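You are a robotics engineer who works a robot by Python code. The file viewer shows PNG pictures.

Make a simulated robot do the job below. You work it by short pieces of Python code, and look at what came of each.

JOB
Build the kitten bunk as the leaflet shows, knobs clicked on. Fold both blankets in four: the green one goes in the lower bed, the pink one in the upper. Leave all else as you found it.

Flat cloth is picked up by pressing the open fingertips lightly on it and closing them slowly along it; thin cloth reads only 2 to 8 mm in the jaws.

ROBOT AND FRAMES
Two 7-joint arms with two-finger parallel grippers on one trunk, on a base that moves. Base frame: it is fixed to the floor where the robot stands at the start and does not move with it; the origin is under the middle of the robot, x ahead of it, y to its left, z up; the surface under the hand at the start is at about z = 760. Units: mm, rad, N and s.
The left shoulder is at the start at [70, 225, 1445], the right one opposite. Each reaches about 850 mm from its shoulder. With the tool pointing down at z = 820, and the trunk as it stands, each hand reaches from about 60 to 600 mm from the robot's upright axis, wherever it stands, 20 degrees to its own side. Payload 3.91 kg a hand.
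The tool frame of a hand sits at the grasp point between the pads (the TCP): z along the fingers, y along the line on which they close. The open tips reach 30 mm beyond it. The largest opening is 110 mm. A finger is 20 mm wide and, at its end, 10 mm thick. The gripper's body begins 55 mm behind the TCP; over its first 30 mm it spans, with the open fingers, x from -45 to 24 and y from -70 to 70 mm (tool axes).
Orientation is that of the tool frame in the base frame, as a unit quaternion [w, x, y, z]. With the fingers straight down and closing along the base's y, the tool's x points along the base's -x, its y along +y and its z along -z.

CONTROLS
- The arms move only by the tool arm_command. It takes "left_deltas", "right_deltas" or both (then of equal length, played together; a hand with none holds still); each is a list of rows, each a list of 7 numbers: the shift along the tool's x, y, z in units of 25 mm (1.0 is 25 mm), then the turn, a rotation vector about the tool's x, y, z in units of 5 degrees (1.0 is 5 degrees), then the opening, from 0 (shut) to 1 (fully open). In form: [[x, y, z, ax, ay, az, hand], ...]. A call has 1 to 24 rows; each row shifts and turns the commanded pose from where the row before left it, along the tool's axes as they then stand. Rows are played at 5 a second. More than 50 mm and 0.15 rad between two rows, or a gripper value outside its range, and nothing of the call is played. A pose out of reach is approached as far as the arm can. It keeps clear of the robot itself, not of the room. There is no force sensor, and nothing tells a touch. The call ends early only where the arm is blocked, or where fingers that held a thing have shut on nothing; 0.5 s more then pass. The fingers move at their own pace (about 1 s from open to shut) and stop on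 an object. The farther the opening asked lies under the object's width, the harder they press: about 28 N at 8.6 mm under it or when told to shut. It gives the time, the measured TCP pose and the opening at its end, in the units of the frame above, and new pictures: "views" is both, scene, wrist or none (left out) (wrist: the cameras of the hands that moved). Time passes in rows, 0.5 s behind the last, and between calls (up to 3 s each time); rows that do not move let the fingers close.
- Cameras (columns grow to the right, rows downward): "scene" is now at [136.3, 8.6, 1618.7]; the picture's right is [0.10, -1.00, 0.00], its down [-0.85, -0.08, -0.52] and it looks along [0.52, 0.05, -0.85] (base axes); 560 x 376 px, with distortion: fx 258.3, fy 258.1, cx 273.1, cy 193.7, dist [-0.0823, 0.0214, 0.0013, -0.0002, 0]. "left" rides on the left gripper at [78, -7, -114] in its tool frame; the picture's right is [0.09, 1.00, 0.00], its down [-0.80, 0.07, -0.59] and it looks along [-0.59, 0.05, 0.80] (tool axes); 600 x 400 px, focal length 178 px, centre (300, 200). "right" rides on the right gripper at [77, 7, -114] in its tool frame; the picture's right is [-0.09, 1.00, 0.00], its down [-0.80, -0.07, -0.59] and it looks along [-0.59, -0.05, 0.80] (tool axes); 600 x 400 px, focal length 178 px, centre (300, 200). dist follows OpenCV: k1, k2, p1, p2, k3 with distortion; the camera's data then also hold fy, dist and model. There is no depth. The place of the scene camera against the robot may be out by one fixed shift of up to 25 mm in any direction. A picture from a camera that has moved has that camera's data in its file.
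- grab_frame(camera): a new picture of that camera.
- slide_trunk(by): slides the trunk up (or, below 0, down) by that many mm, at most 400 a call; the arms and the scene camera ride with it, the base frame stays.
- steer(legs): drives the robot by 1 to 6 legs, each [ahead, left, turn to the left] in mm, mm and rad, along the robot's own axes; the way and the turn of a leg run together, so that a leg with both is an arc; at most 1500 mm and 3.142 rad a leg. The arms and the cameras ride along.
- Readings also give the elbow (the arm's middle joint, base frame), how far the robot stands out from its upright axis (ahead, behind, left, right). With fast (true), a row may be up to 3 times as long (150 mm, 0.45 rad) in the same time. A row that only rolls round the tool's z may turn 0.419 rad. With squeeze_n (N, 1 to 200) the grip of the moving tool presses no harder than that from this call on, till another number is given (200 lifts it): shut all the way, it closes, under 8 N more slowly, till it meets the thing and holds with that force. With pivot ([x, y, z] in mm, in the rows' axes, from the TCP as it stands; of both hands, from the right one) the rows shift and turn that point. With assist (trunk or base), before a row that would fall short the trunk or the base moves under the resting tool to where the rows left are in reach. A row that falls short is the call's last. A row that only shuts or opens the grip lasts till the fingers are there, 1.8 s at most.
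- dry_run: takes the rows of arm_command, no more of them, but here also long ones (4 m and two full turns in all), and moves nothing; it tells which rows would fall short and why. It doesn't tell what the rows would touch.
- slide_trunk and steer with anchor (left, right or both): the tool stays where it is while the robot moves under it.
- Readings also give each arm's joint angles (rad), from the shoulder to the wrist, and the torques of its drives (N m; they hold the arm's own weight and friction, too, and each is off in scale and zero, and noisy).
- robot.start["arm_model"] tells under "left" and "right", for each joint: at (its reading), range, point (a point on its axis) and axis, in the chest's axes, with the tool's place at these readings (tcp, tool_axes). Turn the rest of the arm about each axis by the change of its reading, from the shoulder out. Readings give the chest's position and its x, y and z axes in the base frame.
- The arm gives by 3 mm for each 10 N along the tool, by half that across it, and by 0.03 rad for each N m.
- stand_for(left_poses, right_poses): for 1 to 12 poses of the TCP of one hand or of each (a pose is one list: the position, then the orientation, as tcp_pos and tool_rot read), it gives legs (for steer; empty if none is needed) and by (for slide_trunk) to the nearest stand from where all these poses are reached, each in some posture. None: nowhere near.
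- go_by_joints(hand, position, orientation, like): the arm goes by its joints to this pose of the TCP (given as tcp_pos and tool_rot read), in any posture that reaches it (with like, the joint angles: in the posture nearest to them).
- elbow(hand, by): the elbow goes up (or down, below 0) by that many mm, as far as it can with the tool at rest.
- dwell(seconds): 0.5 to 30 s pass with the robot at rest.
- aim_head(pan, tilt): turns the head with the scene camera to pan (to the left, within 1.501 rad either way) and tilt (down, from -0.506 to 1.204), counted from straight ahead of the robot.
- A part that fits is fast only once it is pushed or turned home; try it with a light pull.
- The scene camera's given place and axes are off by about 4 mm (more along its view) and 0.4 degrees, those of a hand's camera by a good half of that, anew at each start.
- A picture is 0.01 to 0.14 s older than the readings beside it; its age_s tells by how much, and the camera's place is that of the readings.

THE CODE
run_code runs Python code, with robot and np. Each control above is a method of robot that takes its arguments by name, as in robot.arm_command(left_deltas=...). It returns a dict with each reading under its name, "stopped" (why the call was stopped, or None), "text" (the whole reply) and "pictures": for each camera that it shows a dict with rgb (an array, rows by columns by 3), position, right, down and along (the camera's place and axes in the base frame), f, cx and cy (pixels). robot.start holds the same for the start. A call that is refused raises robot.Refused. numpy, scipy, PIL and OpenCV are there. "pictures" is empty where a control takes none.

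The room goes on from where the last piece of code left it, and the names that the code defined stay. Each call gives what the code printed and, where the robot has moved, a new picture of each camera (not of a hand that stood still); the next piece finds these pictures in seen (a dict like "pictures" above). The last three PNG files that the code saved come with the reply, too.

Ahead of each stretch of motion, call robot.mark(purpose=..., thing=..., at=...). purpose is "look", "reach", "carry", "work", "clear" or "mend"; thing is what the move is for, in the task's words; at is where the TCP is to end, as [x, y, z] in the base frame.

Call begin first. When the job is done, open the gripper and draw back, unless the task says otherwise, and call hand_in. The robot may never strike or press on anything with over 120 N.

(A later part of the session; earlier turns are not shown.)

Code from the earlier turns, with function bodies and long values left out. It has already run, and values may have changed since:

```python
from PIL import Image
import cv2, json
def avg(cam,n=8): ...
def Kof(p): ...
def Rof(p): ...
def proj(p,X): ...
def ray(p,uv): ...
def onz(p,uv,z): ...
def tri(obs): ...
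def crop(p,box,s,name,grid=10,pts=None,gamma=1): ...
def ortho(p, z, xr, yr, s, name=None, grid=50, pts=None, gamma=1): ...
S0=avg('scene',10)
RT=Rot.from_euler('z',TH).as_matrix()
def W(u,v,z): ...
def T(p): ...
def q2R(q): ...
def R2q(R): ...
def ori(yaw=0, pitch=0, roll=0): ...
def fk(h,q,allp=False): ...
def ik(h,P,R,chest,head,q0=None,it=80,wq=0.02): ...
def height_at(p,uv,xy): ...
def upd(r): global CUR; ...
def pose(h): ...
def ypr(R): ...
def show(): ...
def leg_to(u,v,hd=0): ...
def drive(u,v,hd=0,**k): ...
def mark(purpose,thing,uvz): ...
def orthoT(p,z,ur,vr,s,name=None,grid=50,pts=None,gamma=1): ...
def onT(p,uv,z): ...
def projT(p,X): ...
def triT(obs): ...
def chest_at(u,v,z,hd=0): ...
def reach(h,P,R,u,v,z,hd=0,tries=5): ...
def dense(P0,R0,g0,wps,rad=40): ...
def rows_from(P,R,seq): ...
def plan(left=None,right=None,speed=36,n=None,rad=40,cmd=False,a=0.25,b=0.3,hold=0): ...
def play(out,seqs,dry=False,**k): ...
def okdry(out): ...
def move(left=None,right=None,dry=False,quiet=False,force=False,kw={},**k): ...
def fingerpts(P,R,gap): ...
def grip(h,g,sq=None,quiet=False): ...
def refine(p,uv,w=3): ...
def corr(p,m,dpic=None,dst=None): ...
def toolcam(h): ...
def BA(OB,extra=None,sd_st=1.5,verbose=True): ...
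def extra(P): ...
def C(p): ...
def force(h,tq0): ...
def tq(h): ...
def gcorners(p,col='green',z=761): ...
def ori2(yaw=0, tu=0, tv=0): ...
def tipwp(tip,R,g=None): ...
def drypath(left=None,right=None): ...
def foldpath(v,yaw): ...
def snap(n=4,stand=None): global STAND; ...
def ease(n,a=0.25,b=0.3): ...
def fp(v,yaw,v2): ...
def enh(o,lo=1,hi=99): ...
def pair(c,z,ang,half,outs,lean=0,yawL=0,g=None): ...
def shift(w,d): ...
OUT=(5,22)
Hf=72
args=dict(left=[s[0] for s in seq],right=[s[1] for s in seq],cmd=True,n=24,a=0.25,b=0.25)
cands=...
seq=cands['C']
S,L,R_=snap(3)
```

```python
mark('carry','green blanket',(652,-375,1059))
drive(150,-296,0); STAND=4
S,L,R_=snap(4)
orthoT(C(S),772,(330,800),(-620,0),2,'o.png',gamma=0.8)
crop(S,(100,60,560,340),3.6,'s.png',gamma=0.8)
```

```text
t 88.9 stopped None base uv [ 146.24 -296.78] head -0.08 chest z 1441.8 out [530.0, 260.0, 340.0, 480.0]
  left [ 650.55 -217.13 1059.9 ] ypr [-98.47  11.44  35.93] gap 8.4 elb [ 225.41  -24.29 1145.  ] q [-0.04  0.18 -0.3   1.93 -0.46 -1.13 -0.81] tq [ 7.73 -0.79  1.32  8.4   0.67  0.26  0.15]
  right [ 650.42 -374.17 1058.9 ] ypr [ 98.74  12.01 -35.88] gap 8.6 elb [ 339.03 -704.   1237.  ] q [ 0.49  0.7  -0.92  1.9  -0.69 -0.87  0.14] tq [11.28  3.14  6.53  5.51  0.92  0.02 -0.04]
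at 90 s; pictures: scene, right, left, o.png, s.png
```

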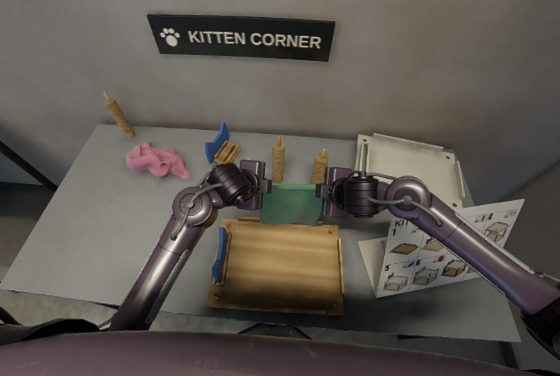

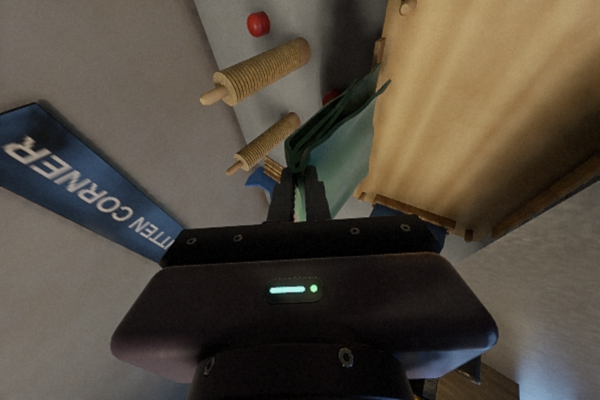

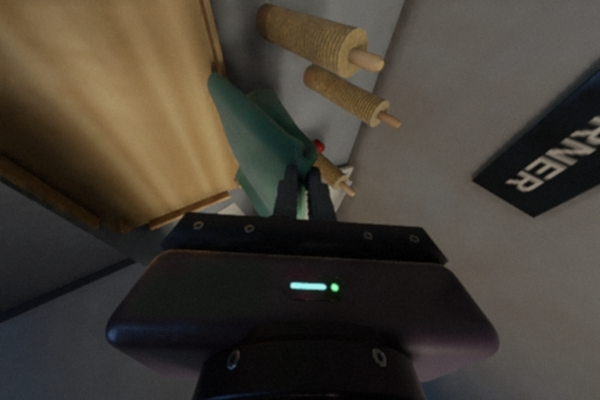

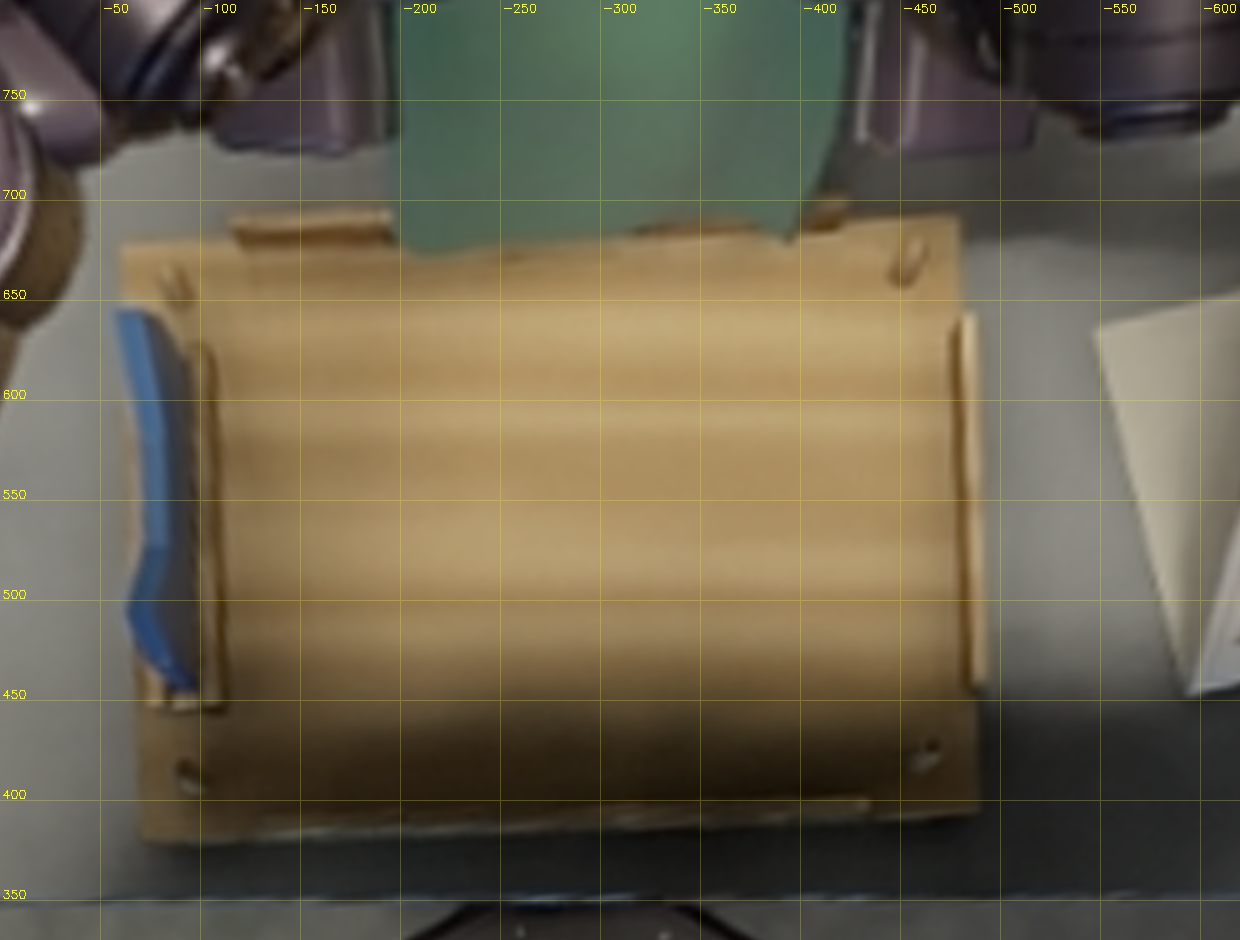

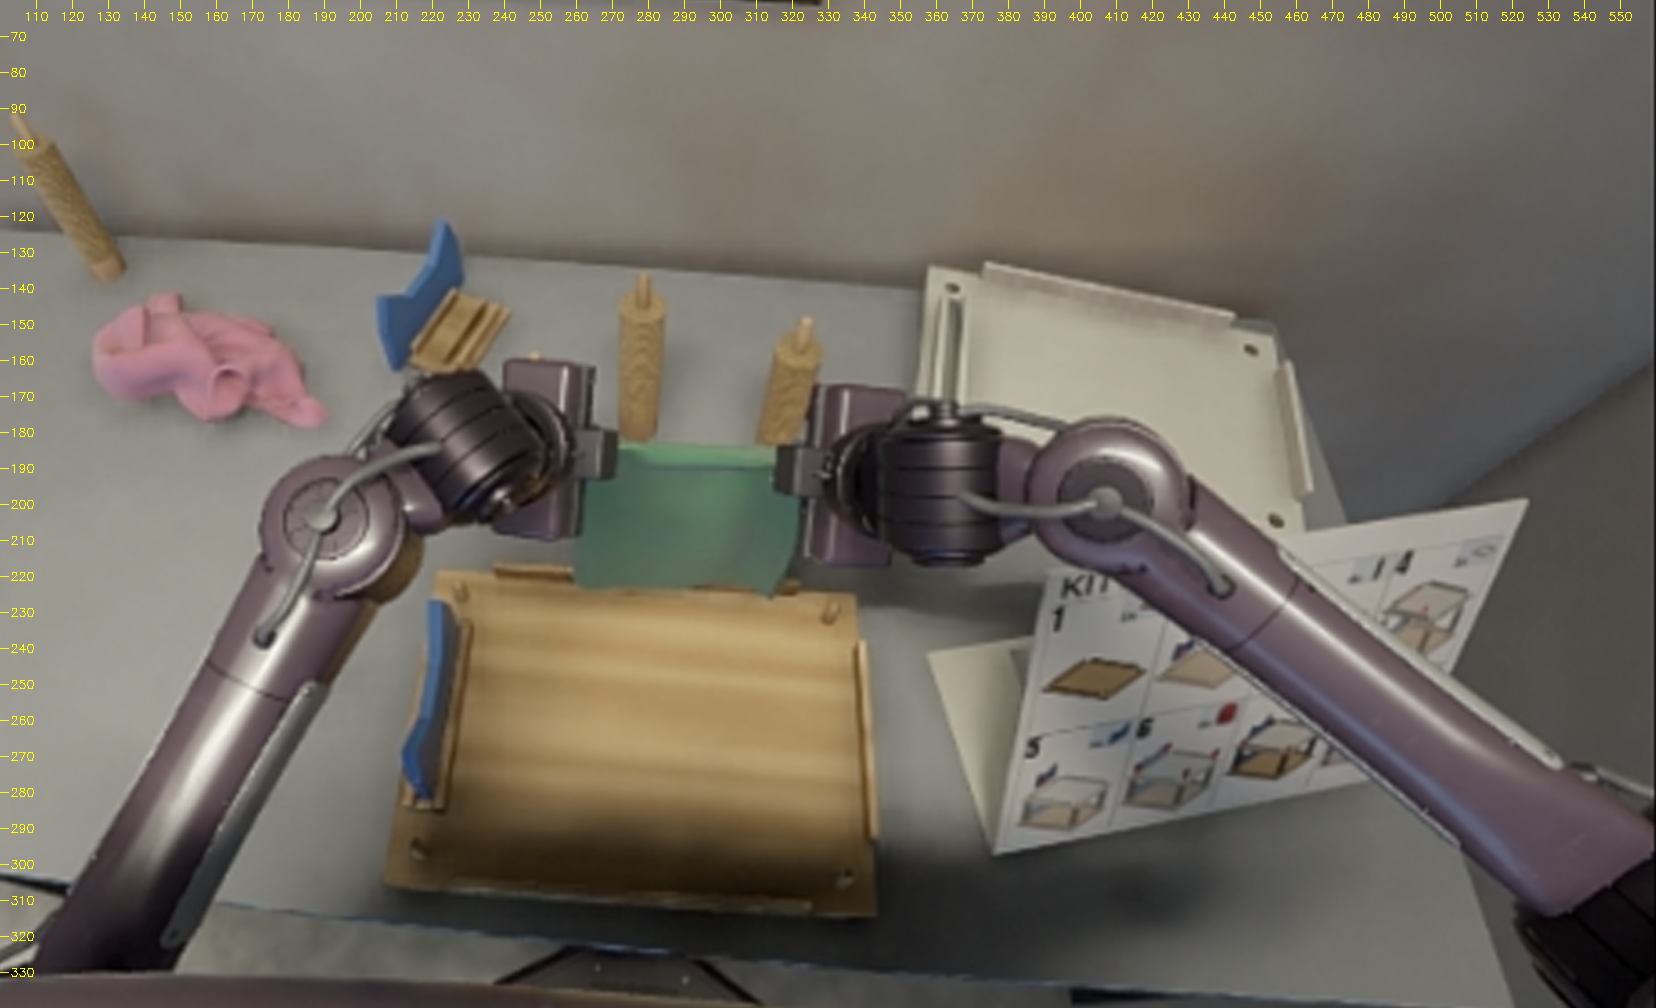

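```python
S5=S
LTL=triT([(C(S0),(416,145.3)),(C(S5),(391.3,218))]); LTR=triT([(C(S0),(502.2,114)),(C(S5),(524.3,198.7))]); LBL=onT(C(S5),(376.3,297.3),760)[0]; LBR=onT(C(S0),(486,185),760)[0]
print(LTL,LTR,LBL,LBR)
def lay(c0,zf,out=(14,15)):
    u0,v0=c0
    return [pair((u0+222,v0+7,),zf+228,91.9,Hf,out,35,-180),pair((u0+208,v0+7),zf+195,91.9,Hf,out,35,-180),pair((u0+92,v0+3),zf+102,91.9,Hf,out,38,-180),pair((u0+25,v0+1),zf+42,91.9,Hf,out,42,-180),pair((u0,v0),zf+28,91.9,Hf,out,45,-180)]
seq=lay((450,-298),772)
args=dict(left=[s[0] for s in seq],right=[s[1] for s in seq],speed=20)
move(**args,dry=True)
```

```text
(array([ 609.22, -565.38, 1014.59]), [array([0.3, 0.3]), array([-0.2, -0.4])]) (array([ 706.4 , -969.96, 1018.61]), [array([0.4, 0.2]), array([-0.4, -0.4])]) [ 454.87 -599.79  760.  ] [  558.06 -1004.58   760.  ]
rows 22 every row is in reach
at 90 s; pictures: scene
```

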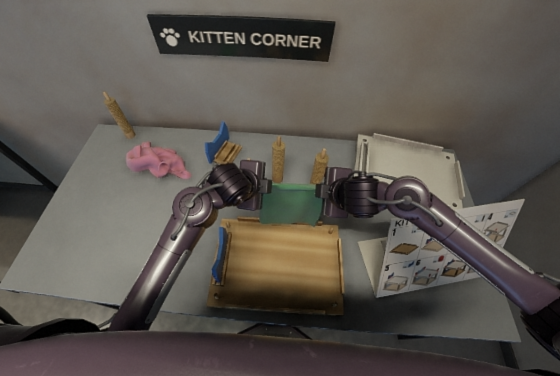

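```python
mark('carry','green blanket',seq[-1][1][0])
move(**args)
S,L,R_=snap(4)
orthoT(C(S),785,(330,800),(-620,0),2,'o.png',gamma=0.7)
a=crop(L,(150,60,450,230),3,None,gamma=0.6); b=crop(R_,(150,60,450,230),3,None,gamma=0.6)
Image.fromarray(np.hstack([a,b])).save('a.png')
```

```text
rows 22
t 94.8 stopped None base uv [ 146.26 -297.09] head -0.08 chest z 1441.9 out [320.0, 260.0, 400.0, 450.0]
  left [ 426.7  -221.33  820.8 ] ypr [-98.22  10.01  45.71] gap 8.4 elb [ 114.71   26.15 1177.  ] q [-0.42  0.38 -0.85  1.49  0.49 -0.17 -1.04] tq [-0.07  0.27 -1.14  6.44  0.61  0.28  0.07]
  right [ 432.4  -379.41  820.8 ] ypr [102.65  10.63 -46.15] gap 8.8 elb [ 234.56 -676.99 1185.  ] q [ 0.07  0.61 -1.57  1.46  0.74 -0.37 -0.58] tq [2.38 2.79 0.68 4.9  0.67 0.21 0.01]
at 95 s; pictures: scene, right, left, o.png, a.png
```

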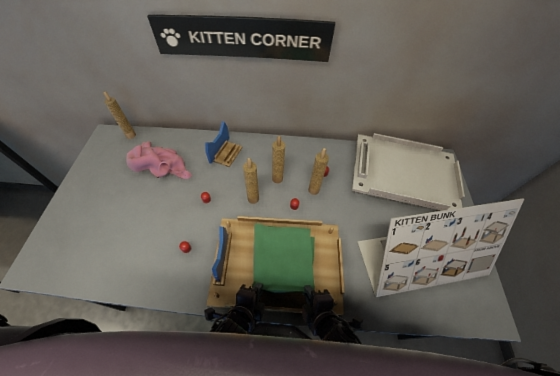

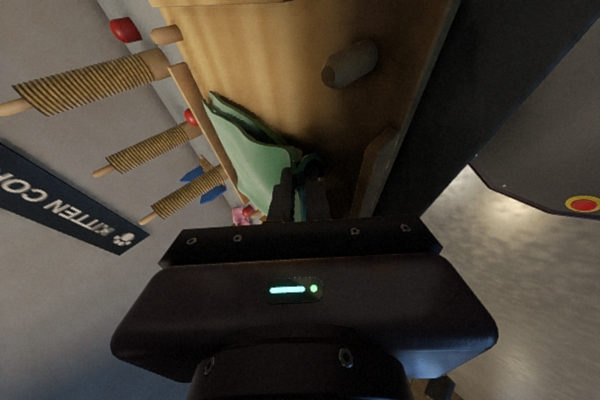

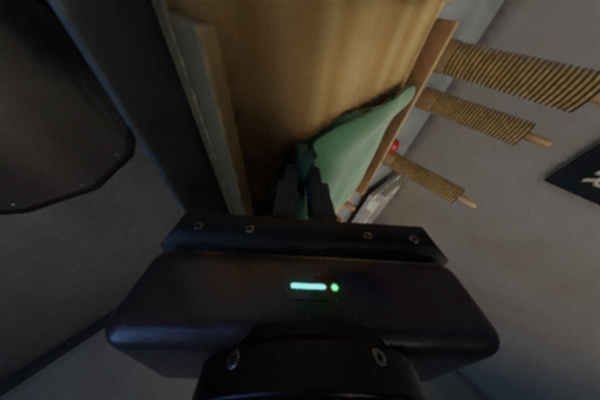

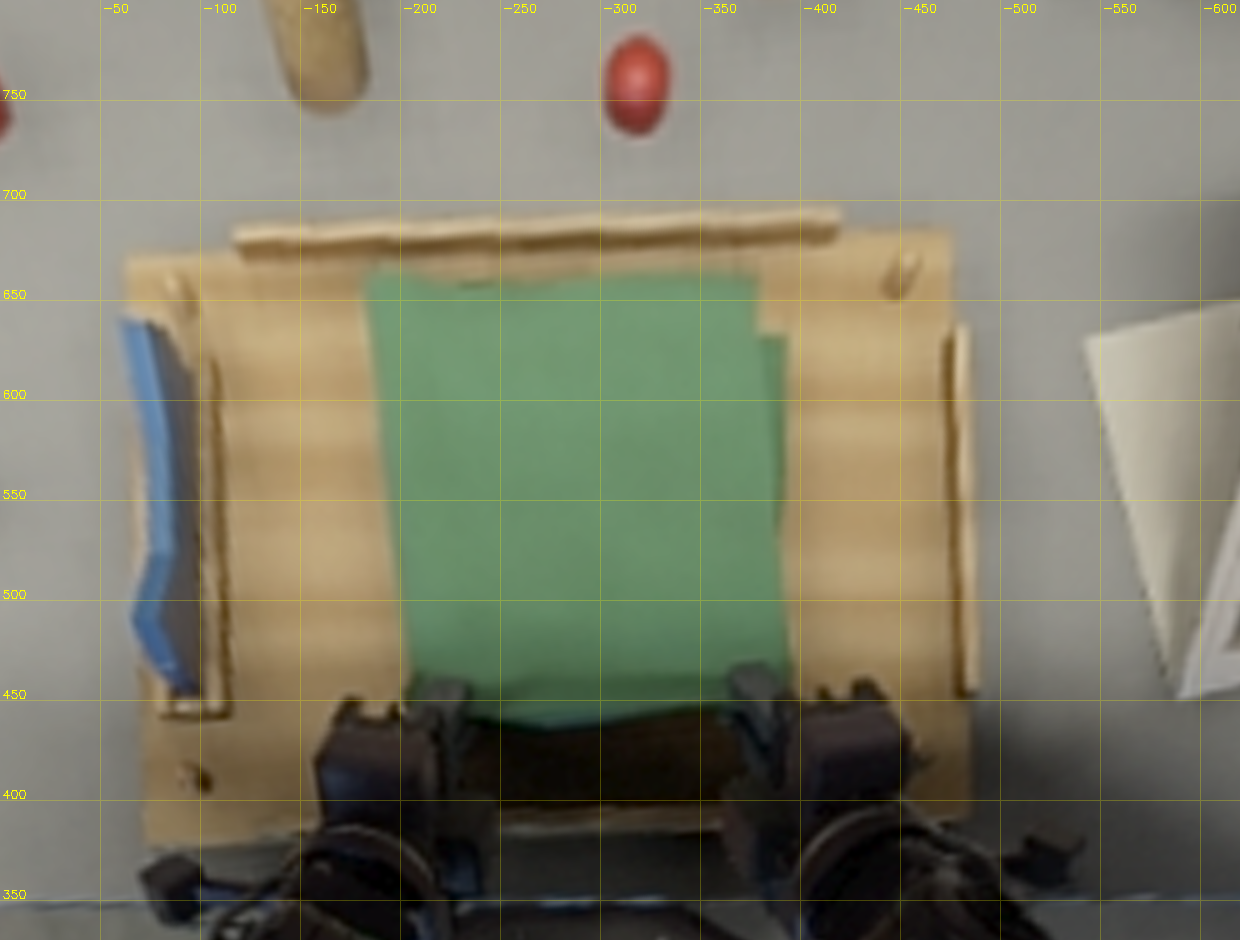

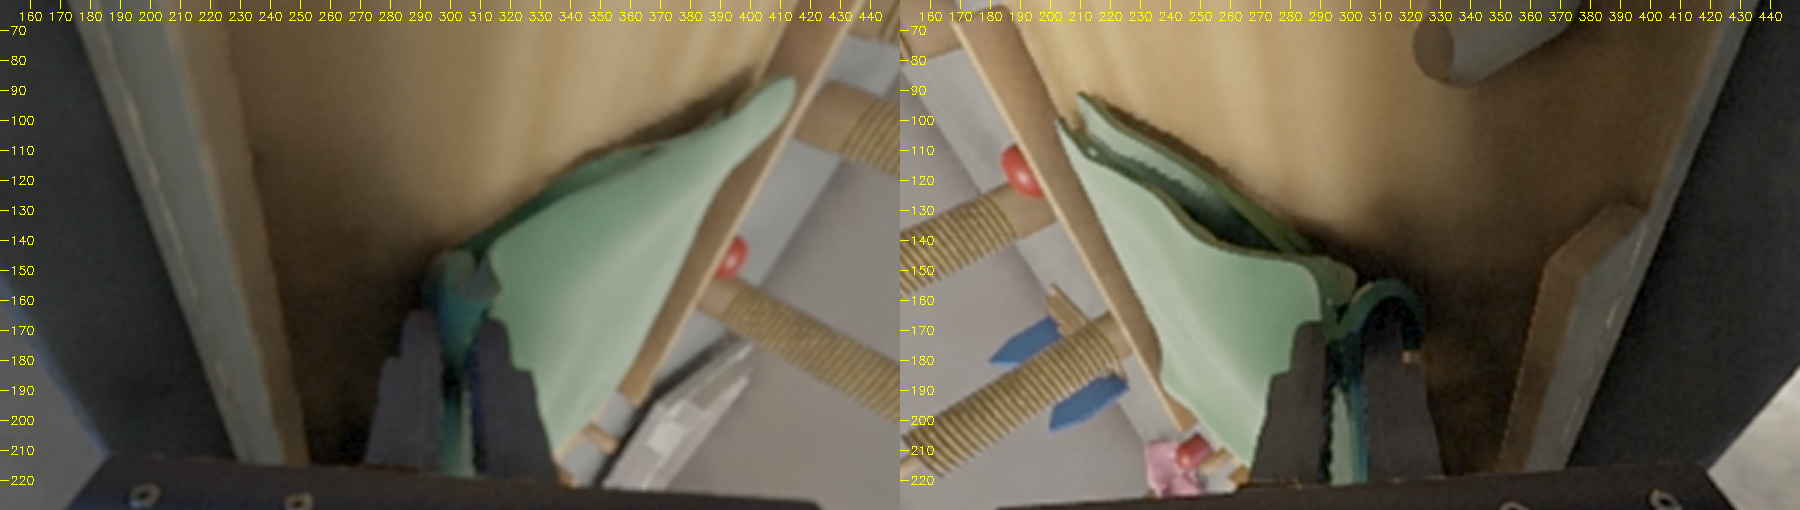

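```python
o=(14,15)
seq=[pair((443,-298),801,91.9,Hf,o,45,-180,0.0),pair((441,-298),806,91.9,Hf,o,45,-180,0.22),pair((432,-298),820,91.9,Hf+2,o,45,-180,0.32),pair((410,-298),880,91.9,Hf+25,o,42,-180,0.45)]
mark('clear','green blanket',seq[-1][1][0])
move(left=[seq[0][0]],right=[seq[0][1]],n=2,cmd=True,quiet=True)
move(left=[s[0] for s in seq[1:]],right=[s[1] for s in seq[1:]],n=11,cmd=True,a=0.7,b=0.2,rad=5)
S,L,R_=snap(6)
orthoT(C(S),785,(330,800),(-620,0),2,'o.png',gamma=0.7)
a=crop(L,(150,40,450,230),3,None,gamma=0.6); b=crop(R_,(150,40,450,230),3,None,gamma=0.6)
Image.fromarray(np.hstack([a,b])).save('a.png')
S6=S
src=np.float32([[391.3,218],[524.3,198.7],[494,273.5],[376.3,297.3]])
W_,H_=1500,1060
Hm=cv2.getPerspectiveTransform(np.float32([[0,0],[W_,0],[W_,H_],[0,H_]]),src)
o_=cv2.warpPerspective(S['rgbf'].astype(np.float32),Hm,(W_,H_),flags=cv2.INTER_LANCZOS4|cv2.WARP_INVERSE_MAP)
Image.fromarray(np.clip(o_*1.5,0,255).astype(np.uint8)).save('leaf.png')
```

```text
rows 11
t 99.0 stopped None base uv [ 146.26 -297.09] head -0.08 chest z 1441.9 out [300.0, 260.0, 460.0, 500.0]
  left [ 387.42 -196.8   901.3 ] ypr [-97.74  10.32  43.2 ] gap 49.2 elb [  81.24   82.76 1224.  ] q [-0.61  0.59 -0.84  1.9   0.57 -0.33 -1.09] tq [-1.6   0.36 -1.3   6.91  0.24  0.33  0.05]
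  right [ 393.83 -404.67  901.3 ] ypr [102.06  11.01 -43.19] gap 48.2 elb [ 219.87 -735.17 1229.  ] q [ 0.02  0.85 -1.59  1.88  0.81 -0.49 -0.72] tq [1.95 3.22 0.62 5.99 0.66 0.59 0.02]
at 99 s; pictures: scene, right, left, o.png, a.png, leaf.png
```

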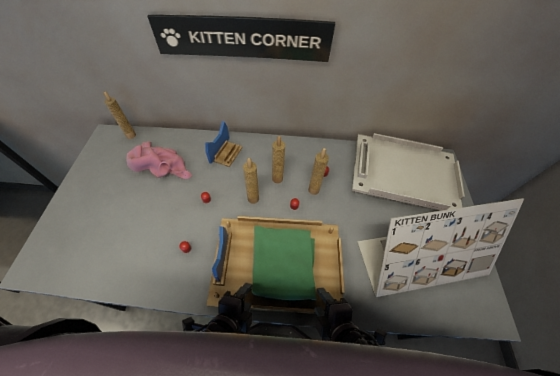

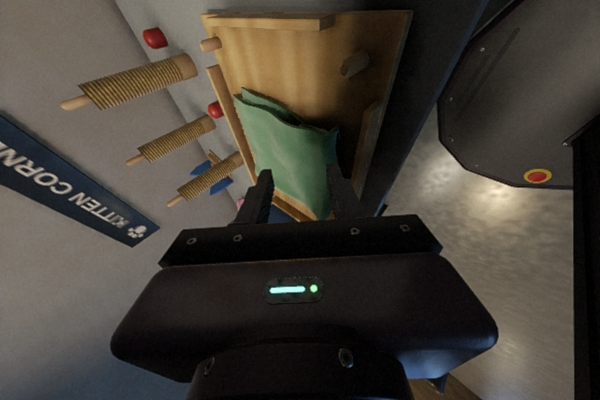

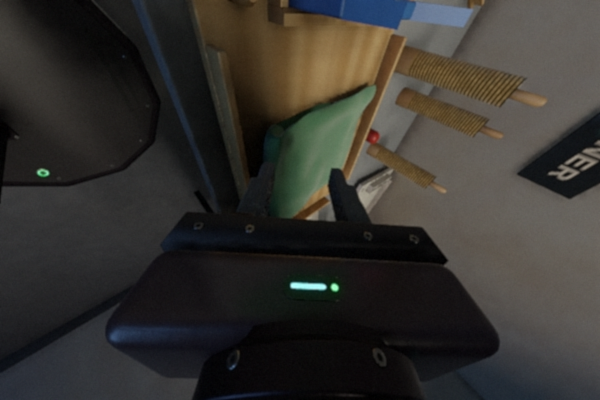

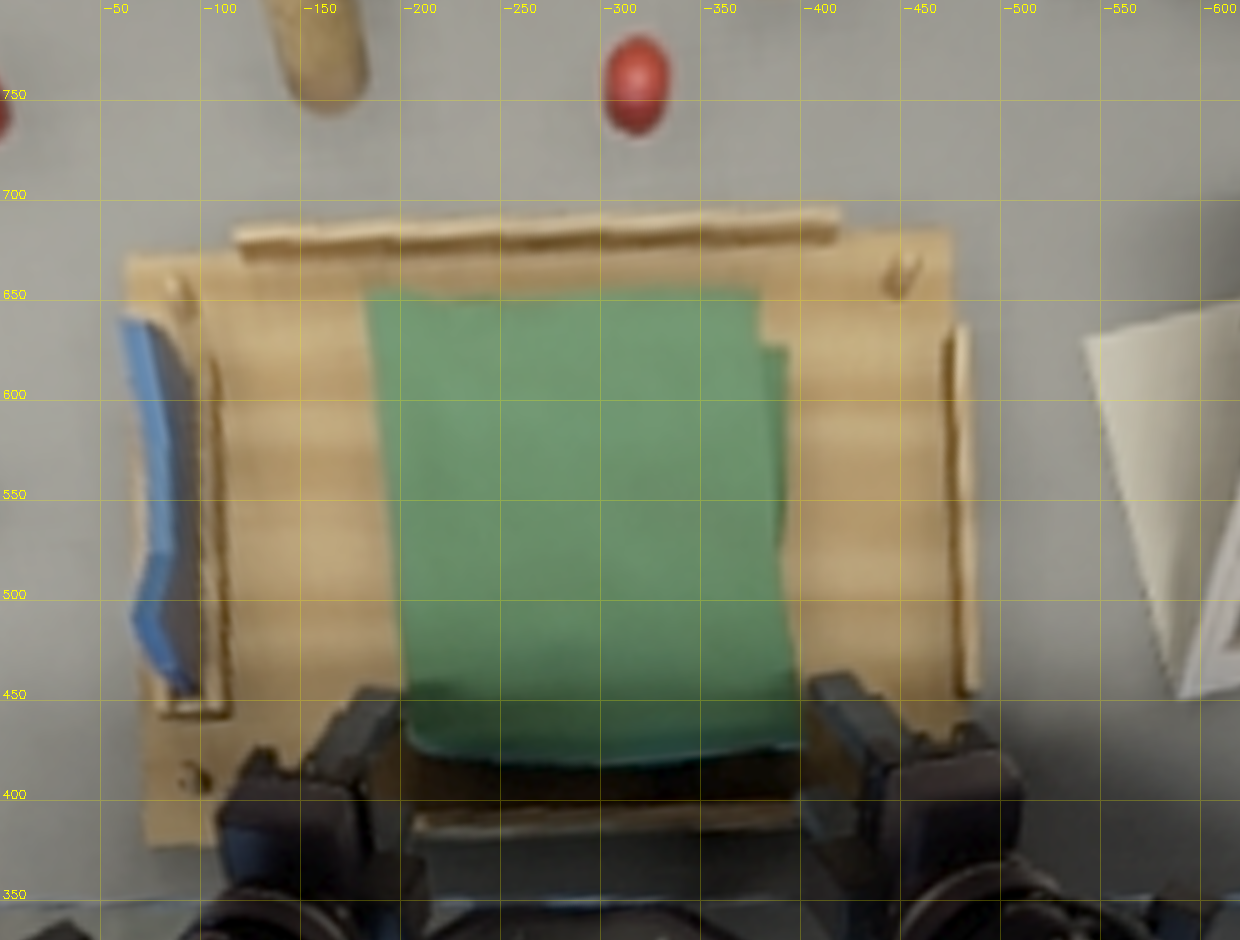

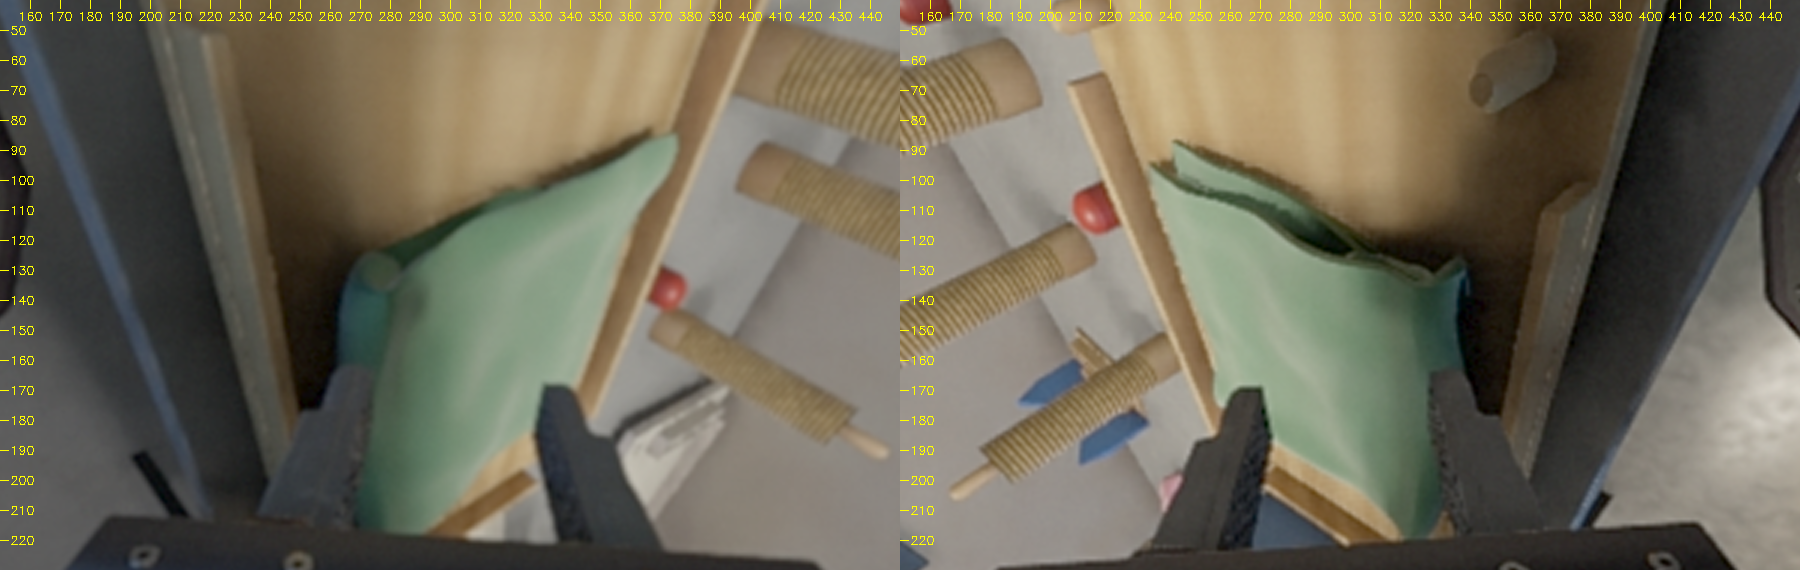

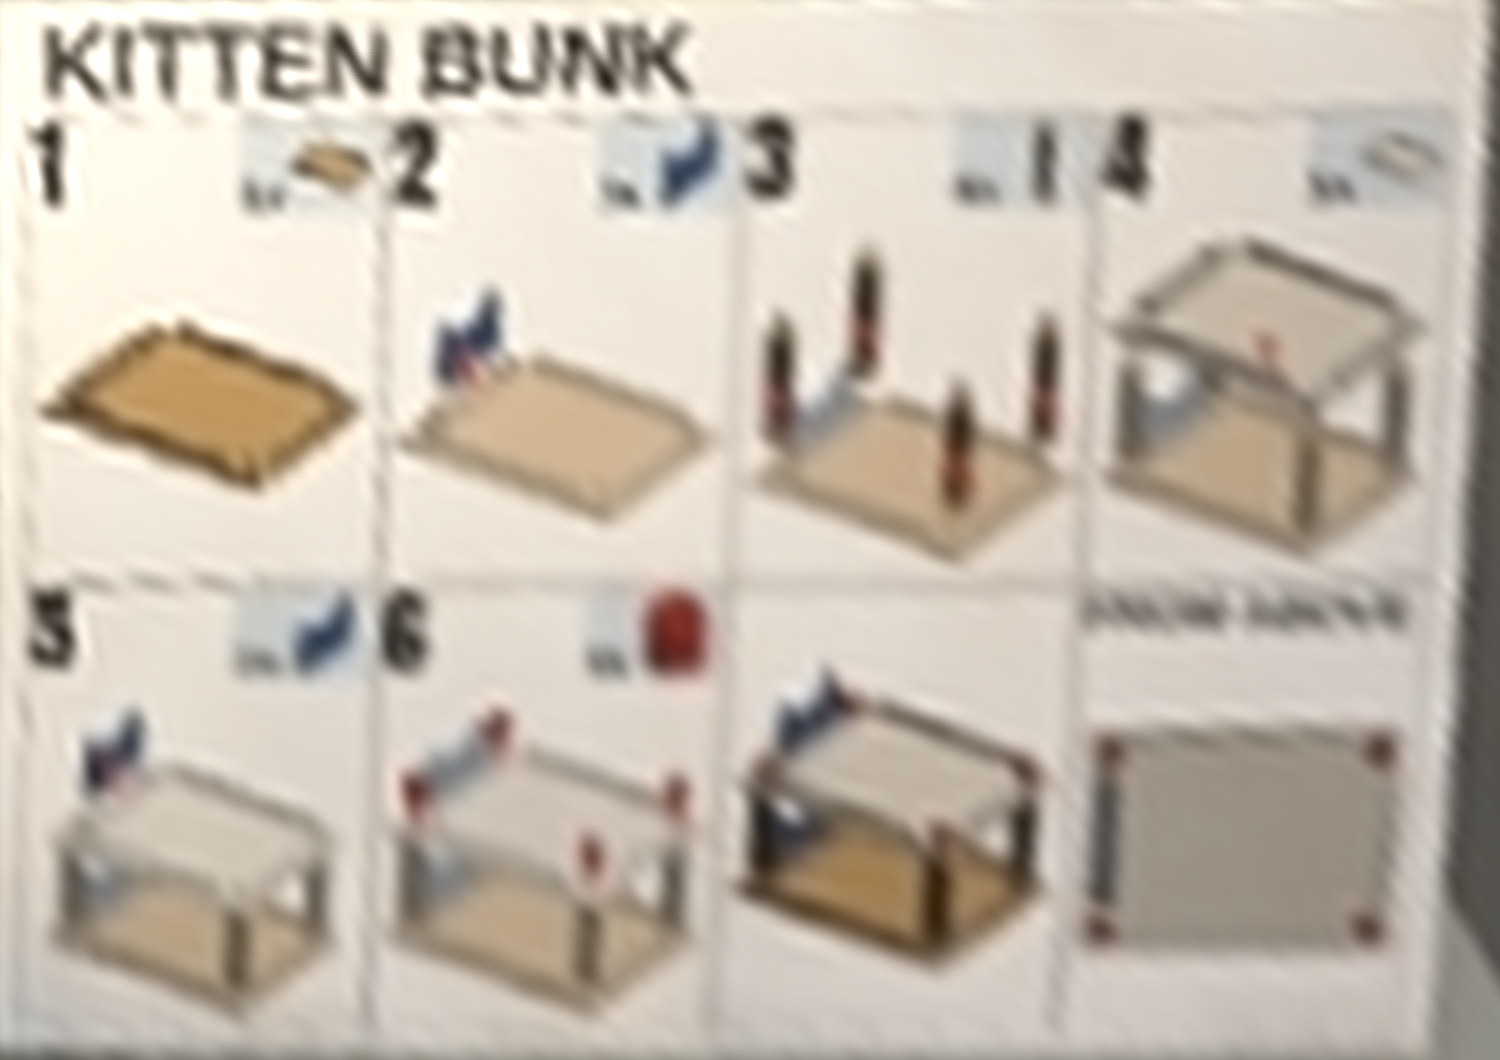

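```python
L7,R7=L,R_
def circ(c,r,z,n=24):
    a=np.linspace(0,2*np.pi,n,endpoint=False); return np.c_[c[0]+r*np.cos(a),c[1]+r*np.sin(a),np.full(n,z)]
def drawm(p,box,s,models,gamma=0.7,grid=10,col=(0,255,255)):
    o=crop(p,box,s,None,grid=grid,gamma=gamma); q=C(p)
    for X in models:
        dep=(X@RT.T-q['position'])@Rof(q)[2]
        if dep.min()<5: continue
        uv=(projT(q,X)-np.array(box[:2]))*s
        for u,v in uv: cv2.circle(o,(int(round(u)),int(round(v))),1,col,-1)
    return o
def postm(c,z0=760): return [circ(c,21,z0),circ(c,21,z0+200),circ(c,7,z0+238,10)]
PO={'P1':(779,-163),'P2':(882,-248),'P3':(843,-394)}
PG={'FL':(652,-90),'FR':(664,-450),'NL':(412,-98),'NR':(424,-458)}
M=sum([postm(c) for c in PO.values()],[])+[circ(c,8,z,12) for c in PG.values() for z in(772,802)]
Image.fromarray(drawm(L7,(350,30,560,210),7,M)).save('a.png')
Image.fromarray(drawm(R7,(50,10,380,220),5,M)).save('b.png')
Image.fromarray(drawm(S6,(200,125,360,310),7,M)).save('c.png')
```

```text
at 99 s; pictures: a.png, b.png, c.png
```

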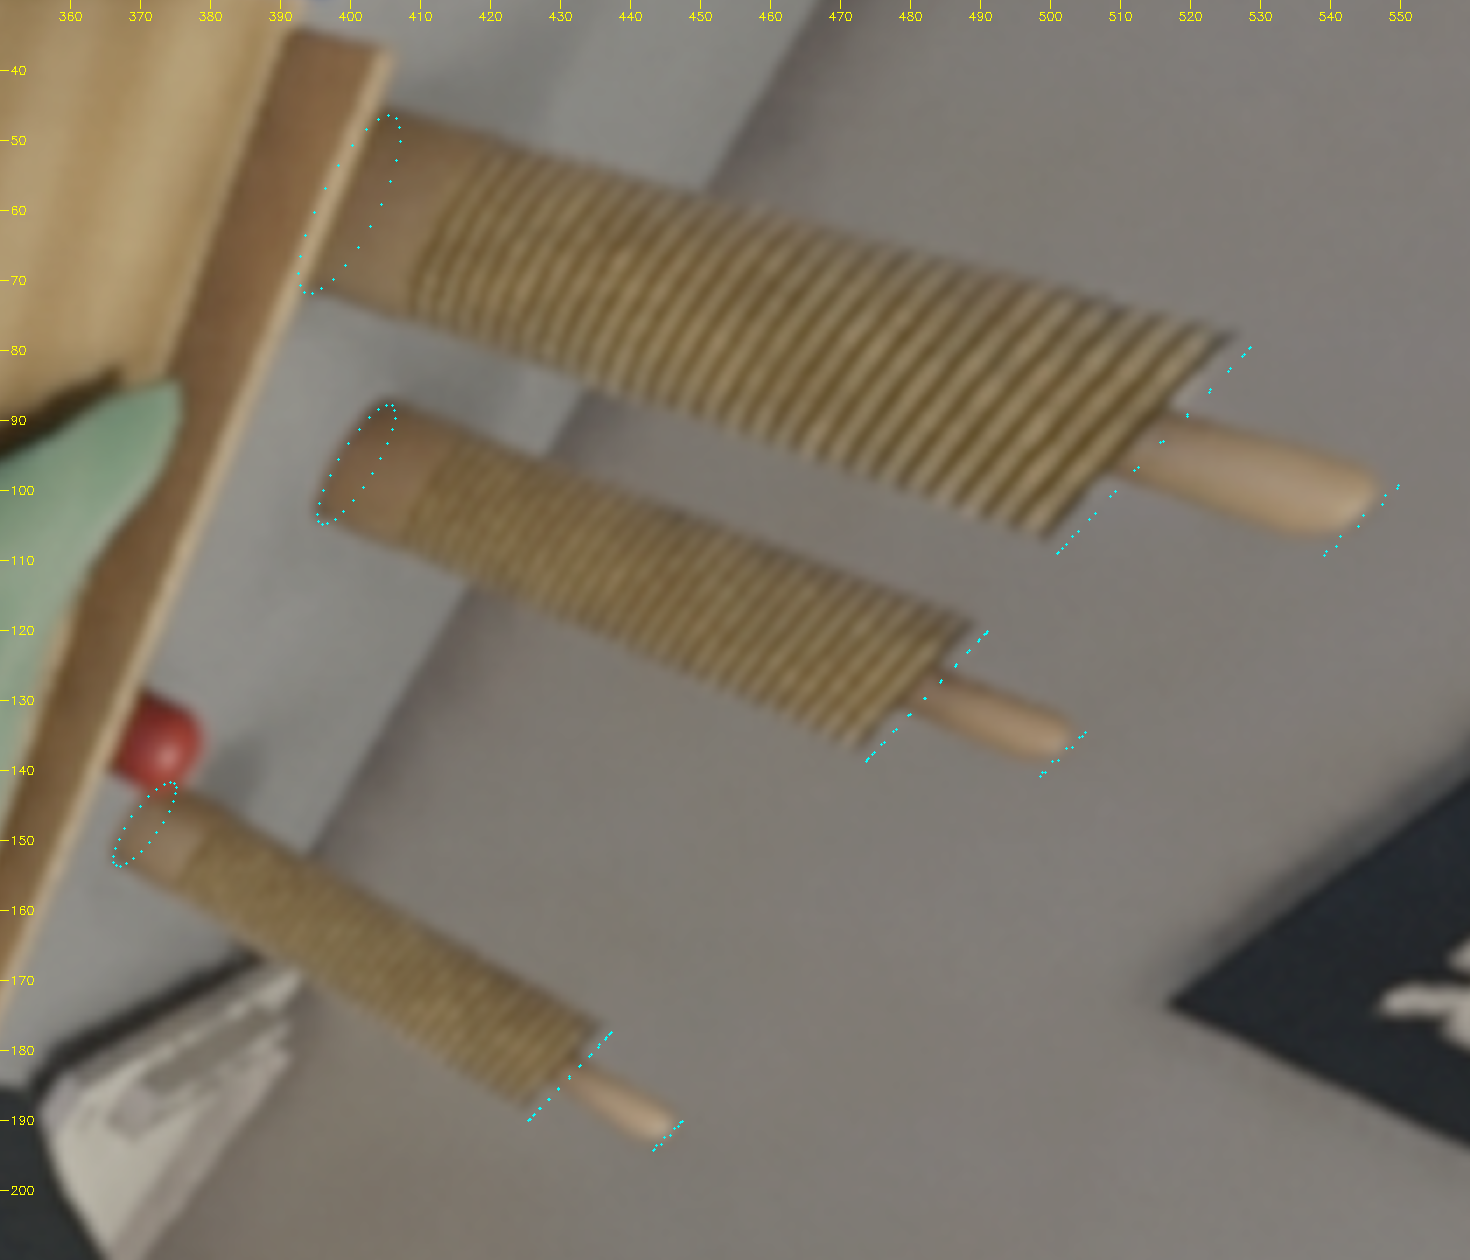

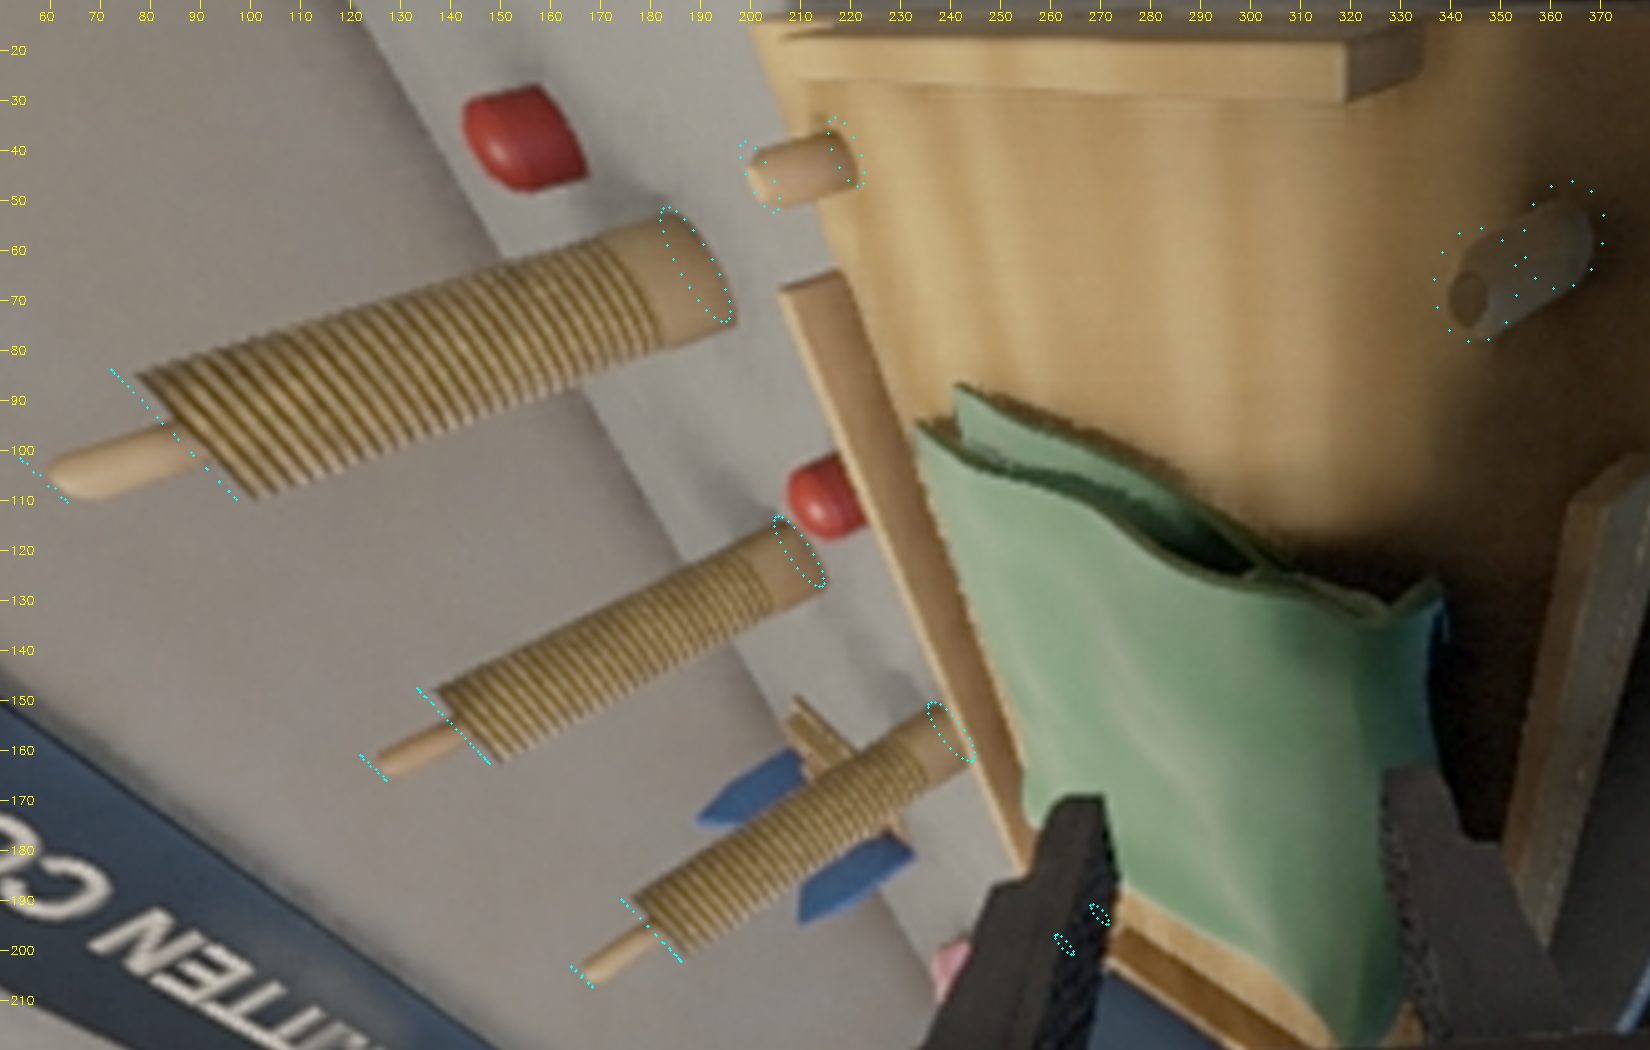

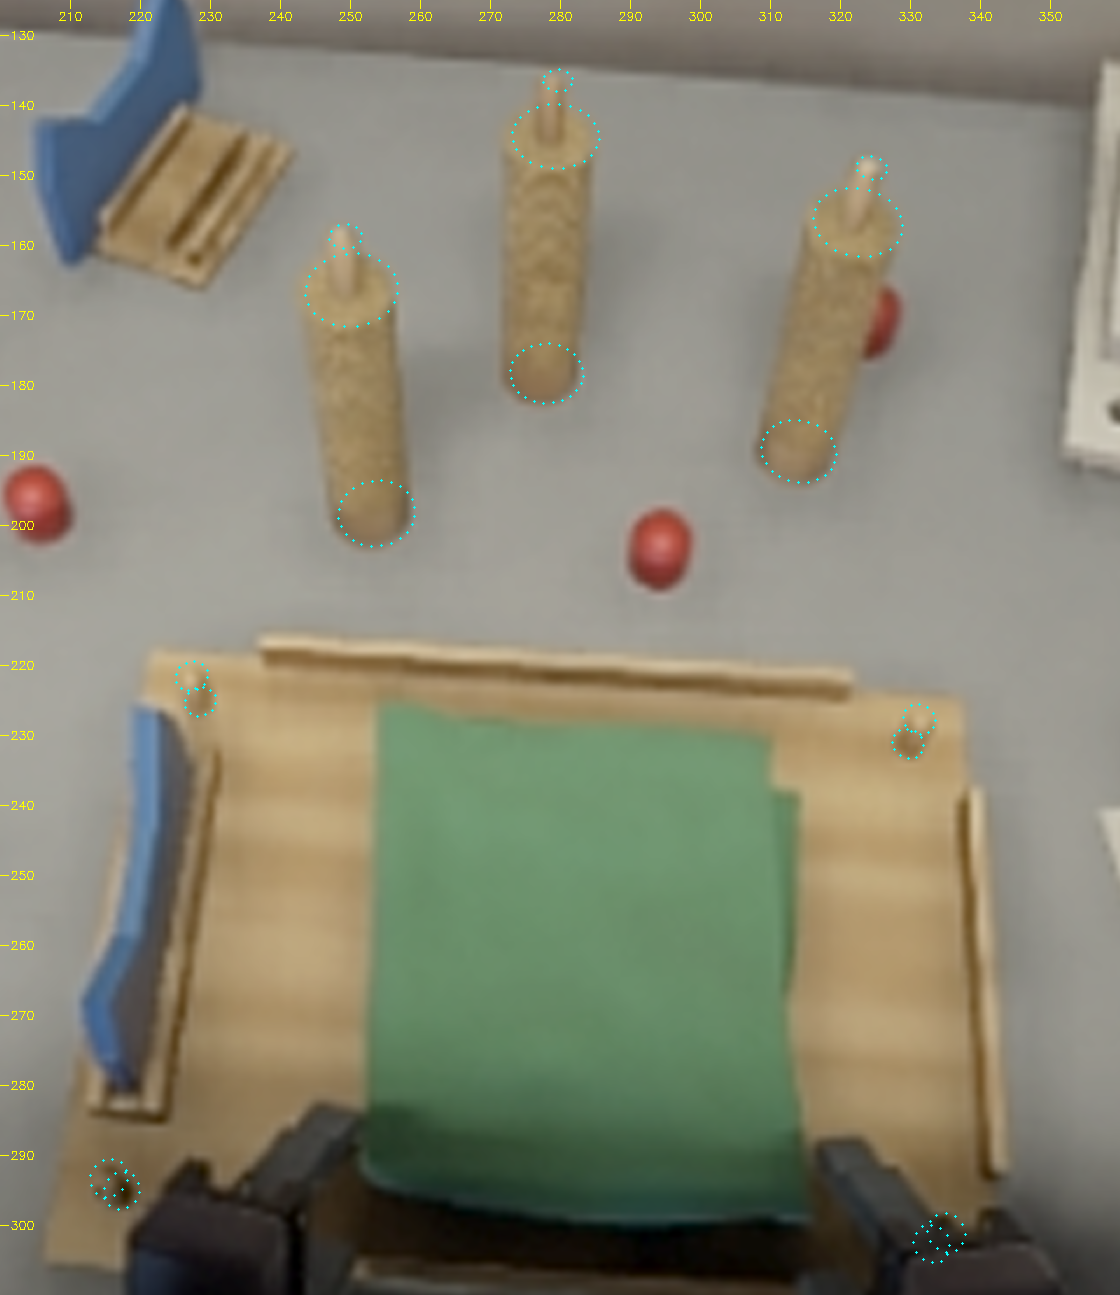

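```python
PO={'P1':np.array([779,-161.5]),'P2':np.array([882,-246.]),'P3':np.array([843,-392.5])}
RL=ori(-8,45); RR=ori(10,45); ZG=935
def back(P,R,d): return np.array(P,float)-d*T(R[:,2])
preL=back(np.r_[PO['P1'],ZG],RL,85); preR=back(np.r_[PO['P3'],ZG],RR,85)
mark('reach','posts',preR)
args=dict(left=[((470,-180,975),ori2(-70,42),0.6),(preL,RL,0.75)],right=[((490,-405,975),ori2(72,42),0.6),(preR,RR,0.75)])
move(**args)
S,L,R_=snap(4); L8,R8=L,R_
def postm(c,z0=760): return [circ(c,21,z0),circ(c,21,z0+196),circ(c,6.3,z0+230,10)]
M=sum([postm(c) for c in PO.values()],[])
Image.fromarray(np.hstack([drawm(L,(200,0,400,240),4,M),drawm(R_,(200,0,400,240),4,M)])).save('a.png')
```

```text
rows 17
t 103.0 stopped None base uv [ 146.26 -297.09] head -0.08 chest z 1441.4 out [670.0, 260.0, 290.0, 320.0]
  left [ 720.13 -151.95  993.7 ] ypr [-7.65 44.49 -0.17] gap 82.2 elb [ 225.07 -114.27 1144.  ] q [-0.04 -0.14 -0.06  1.63  0.07 -0.81 -0.2 ] tq [ 8.75 -2.24 -2.72  8.49 -0.15  0.38  0.04]
  right [ 784.09 -402.71  993.6 ] ypr [ 9.91 44.52  0.02] gap 83.0 elb [ 312.56 -551.94 1158.  ] q [ 0.27  0.13 -0.42  1.35 -0.02 -0.79  0.31] tq [13.49 -1.29  1.43  7.84  0.36  0.74 -0.01]
at 103 s; pictures: scene, right, left, a.png
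```

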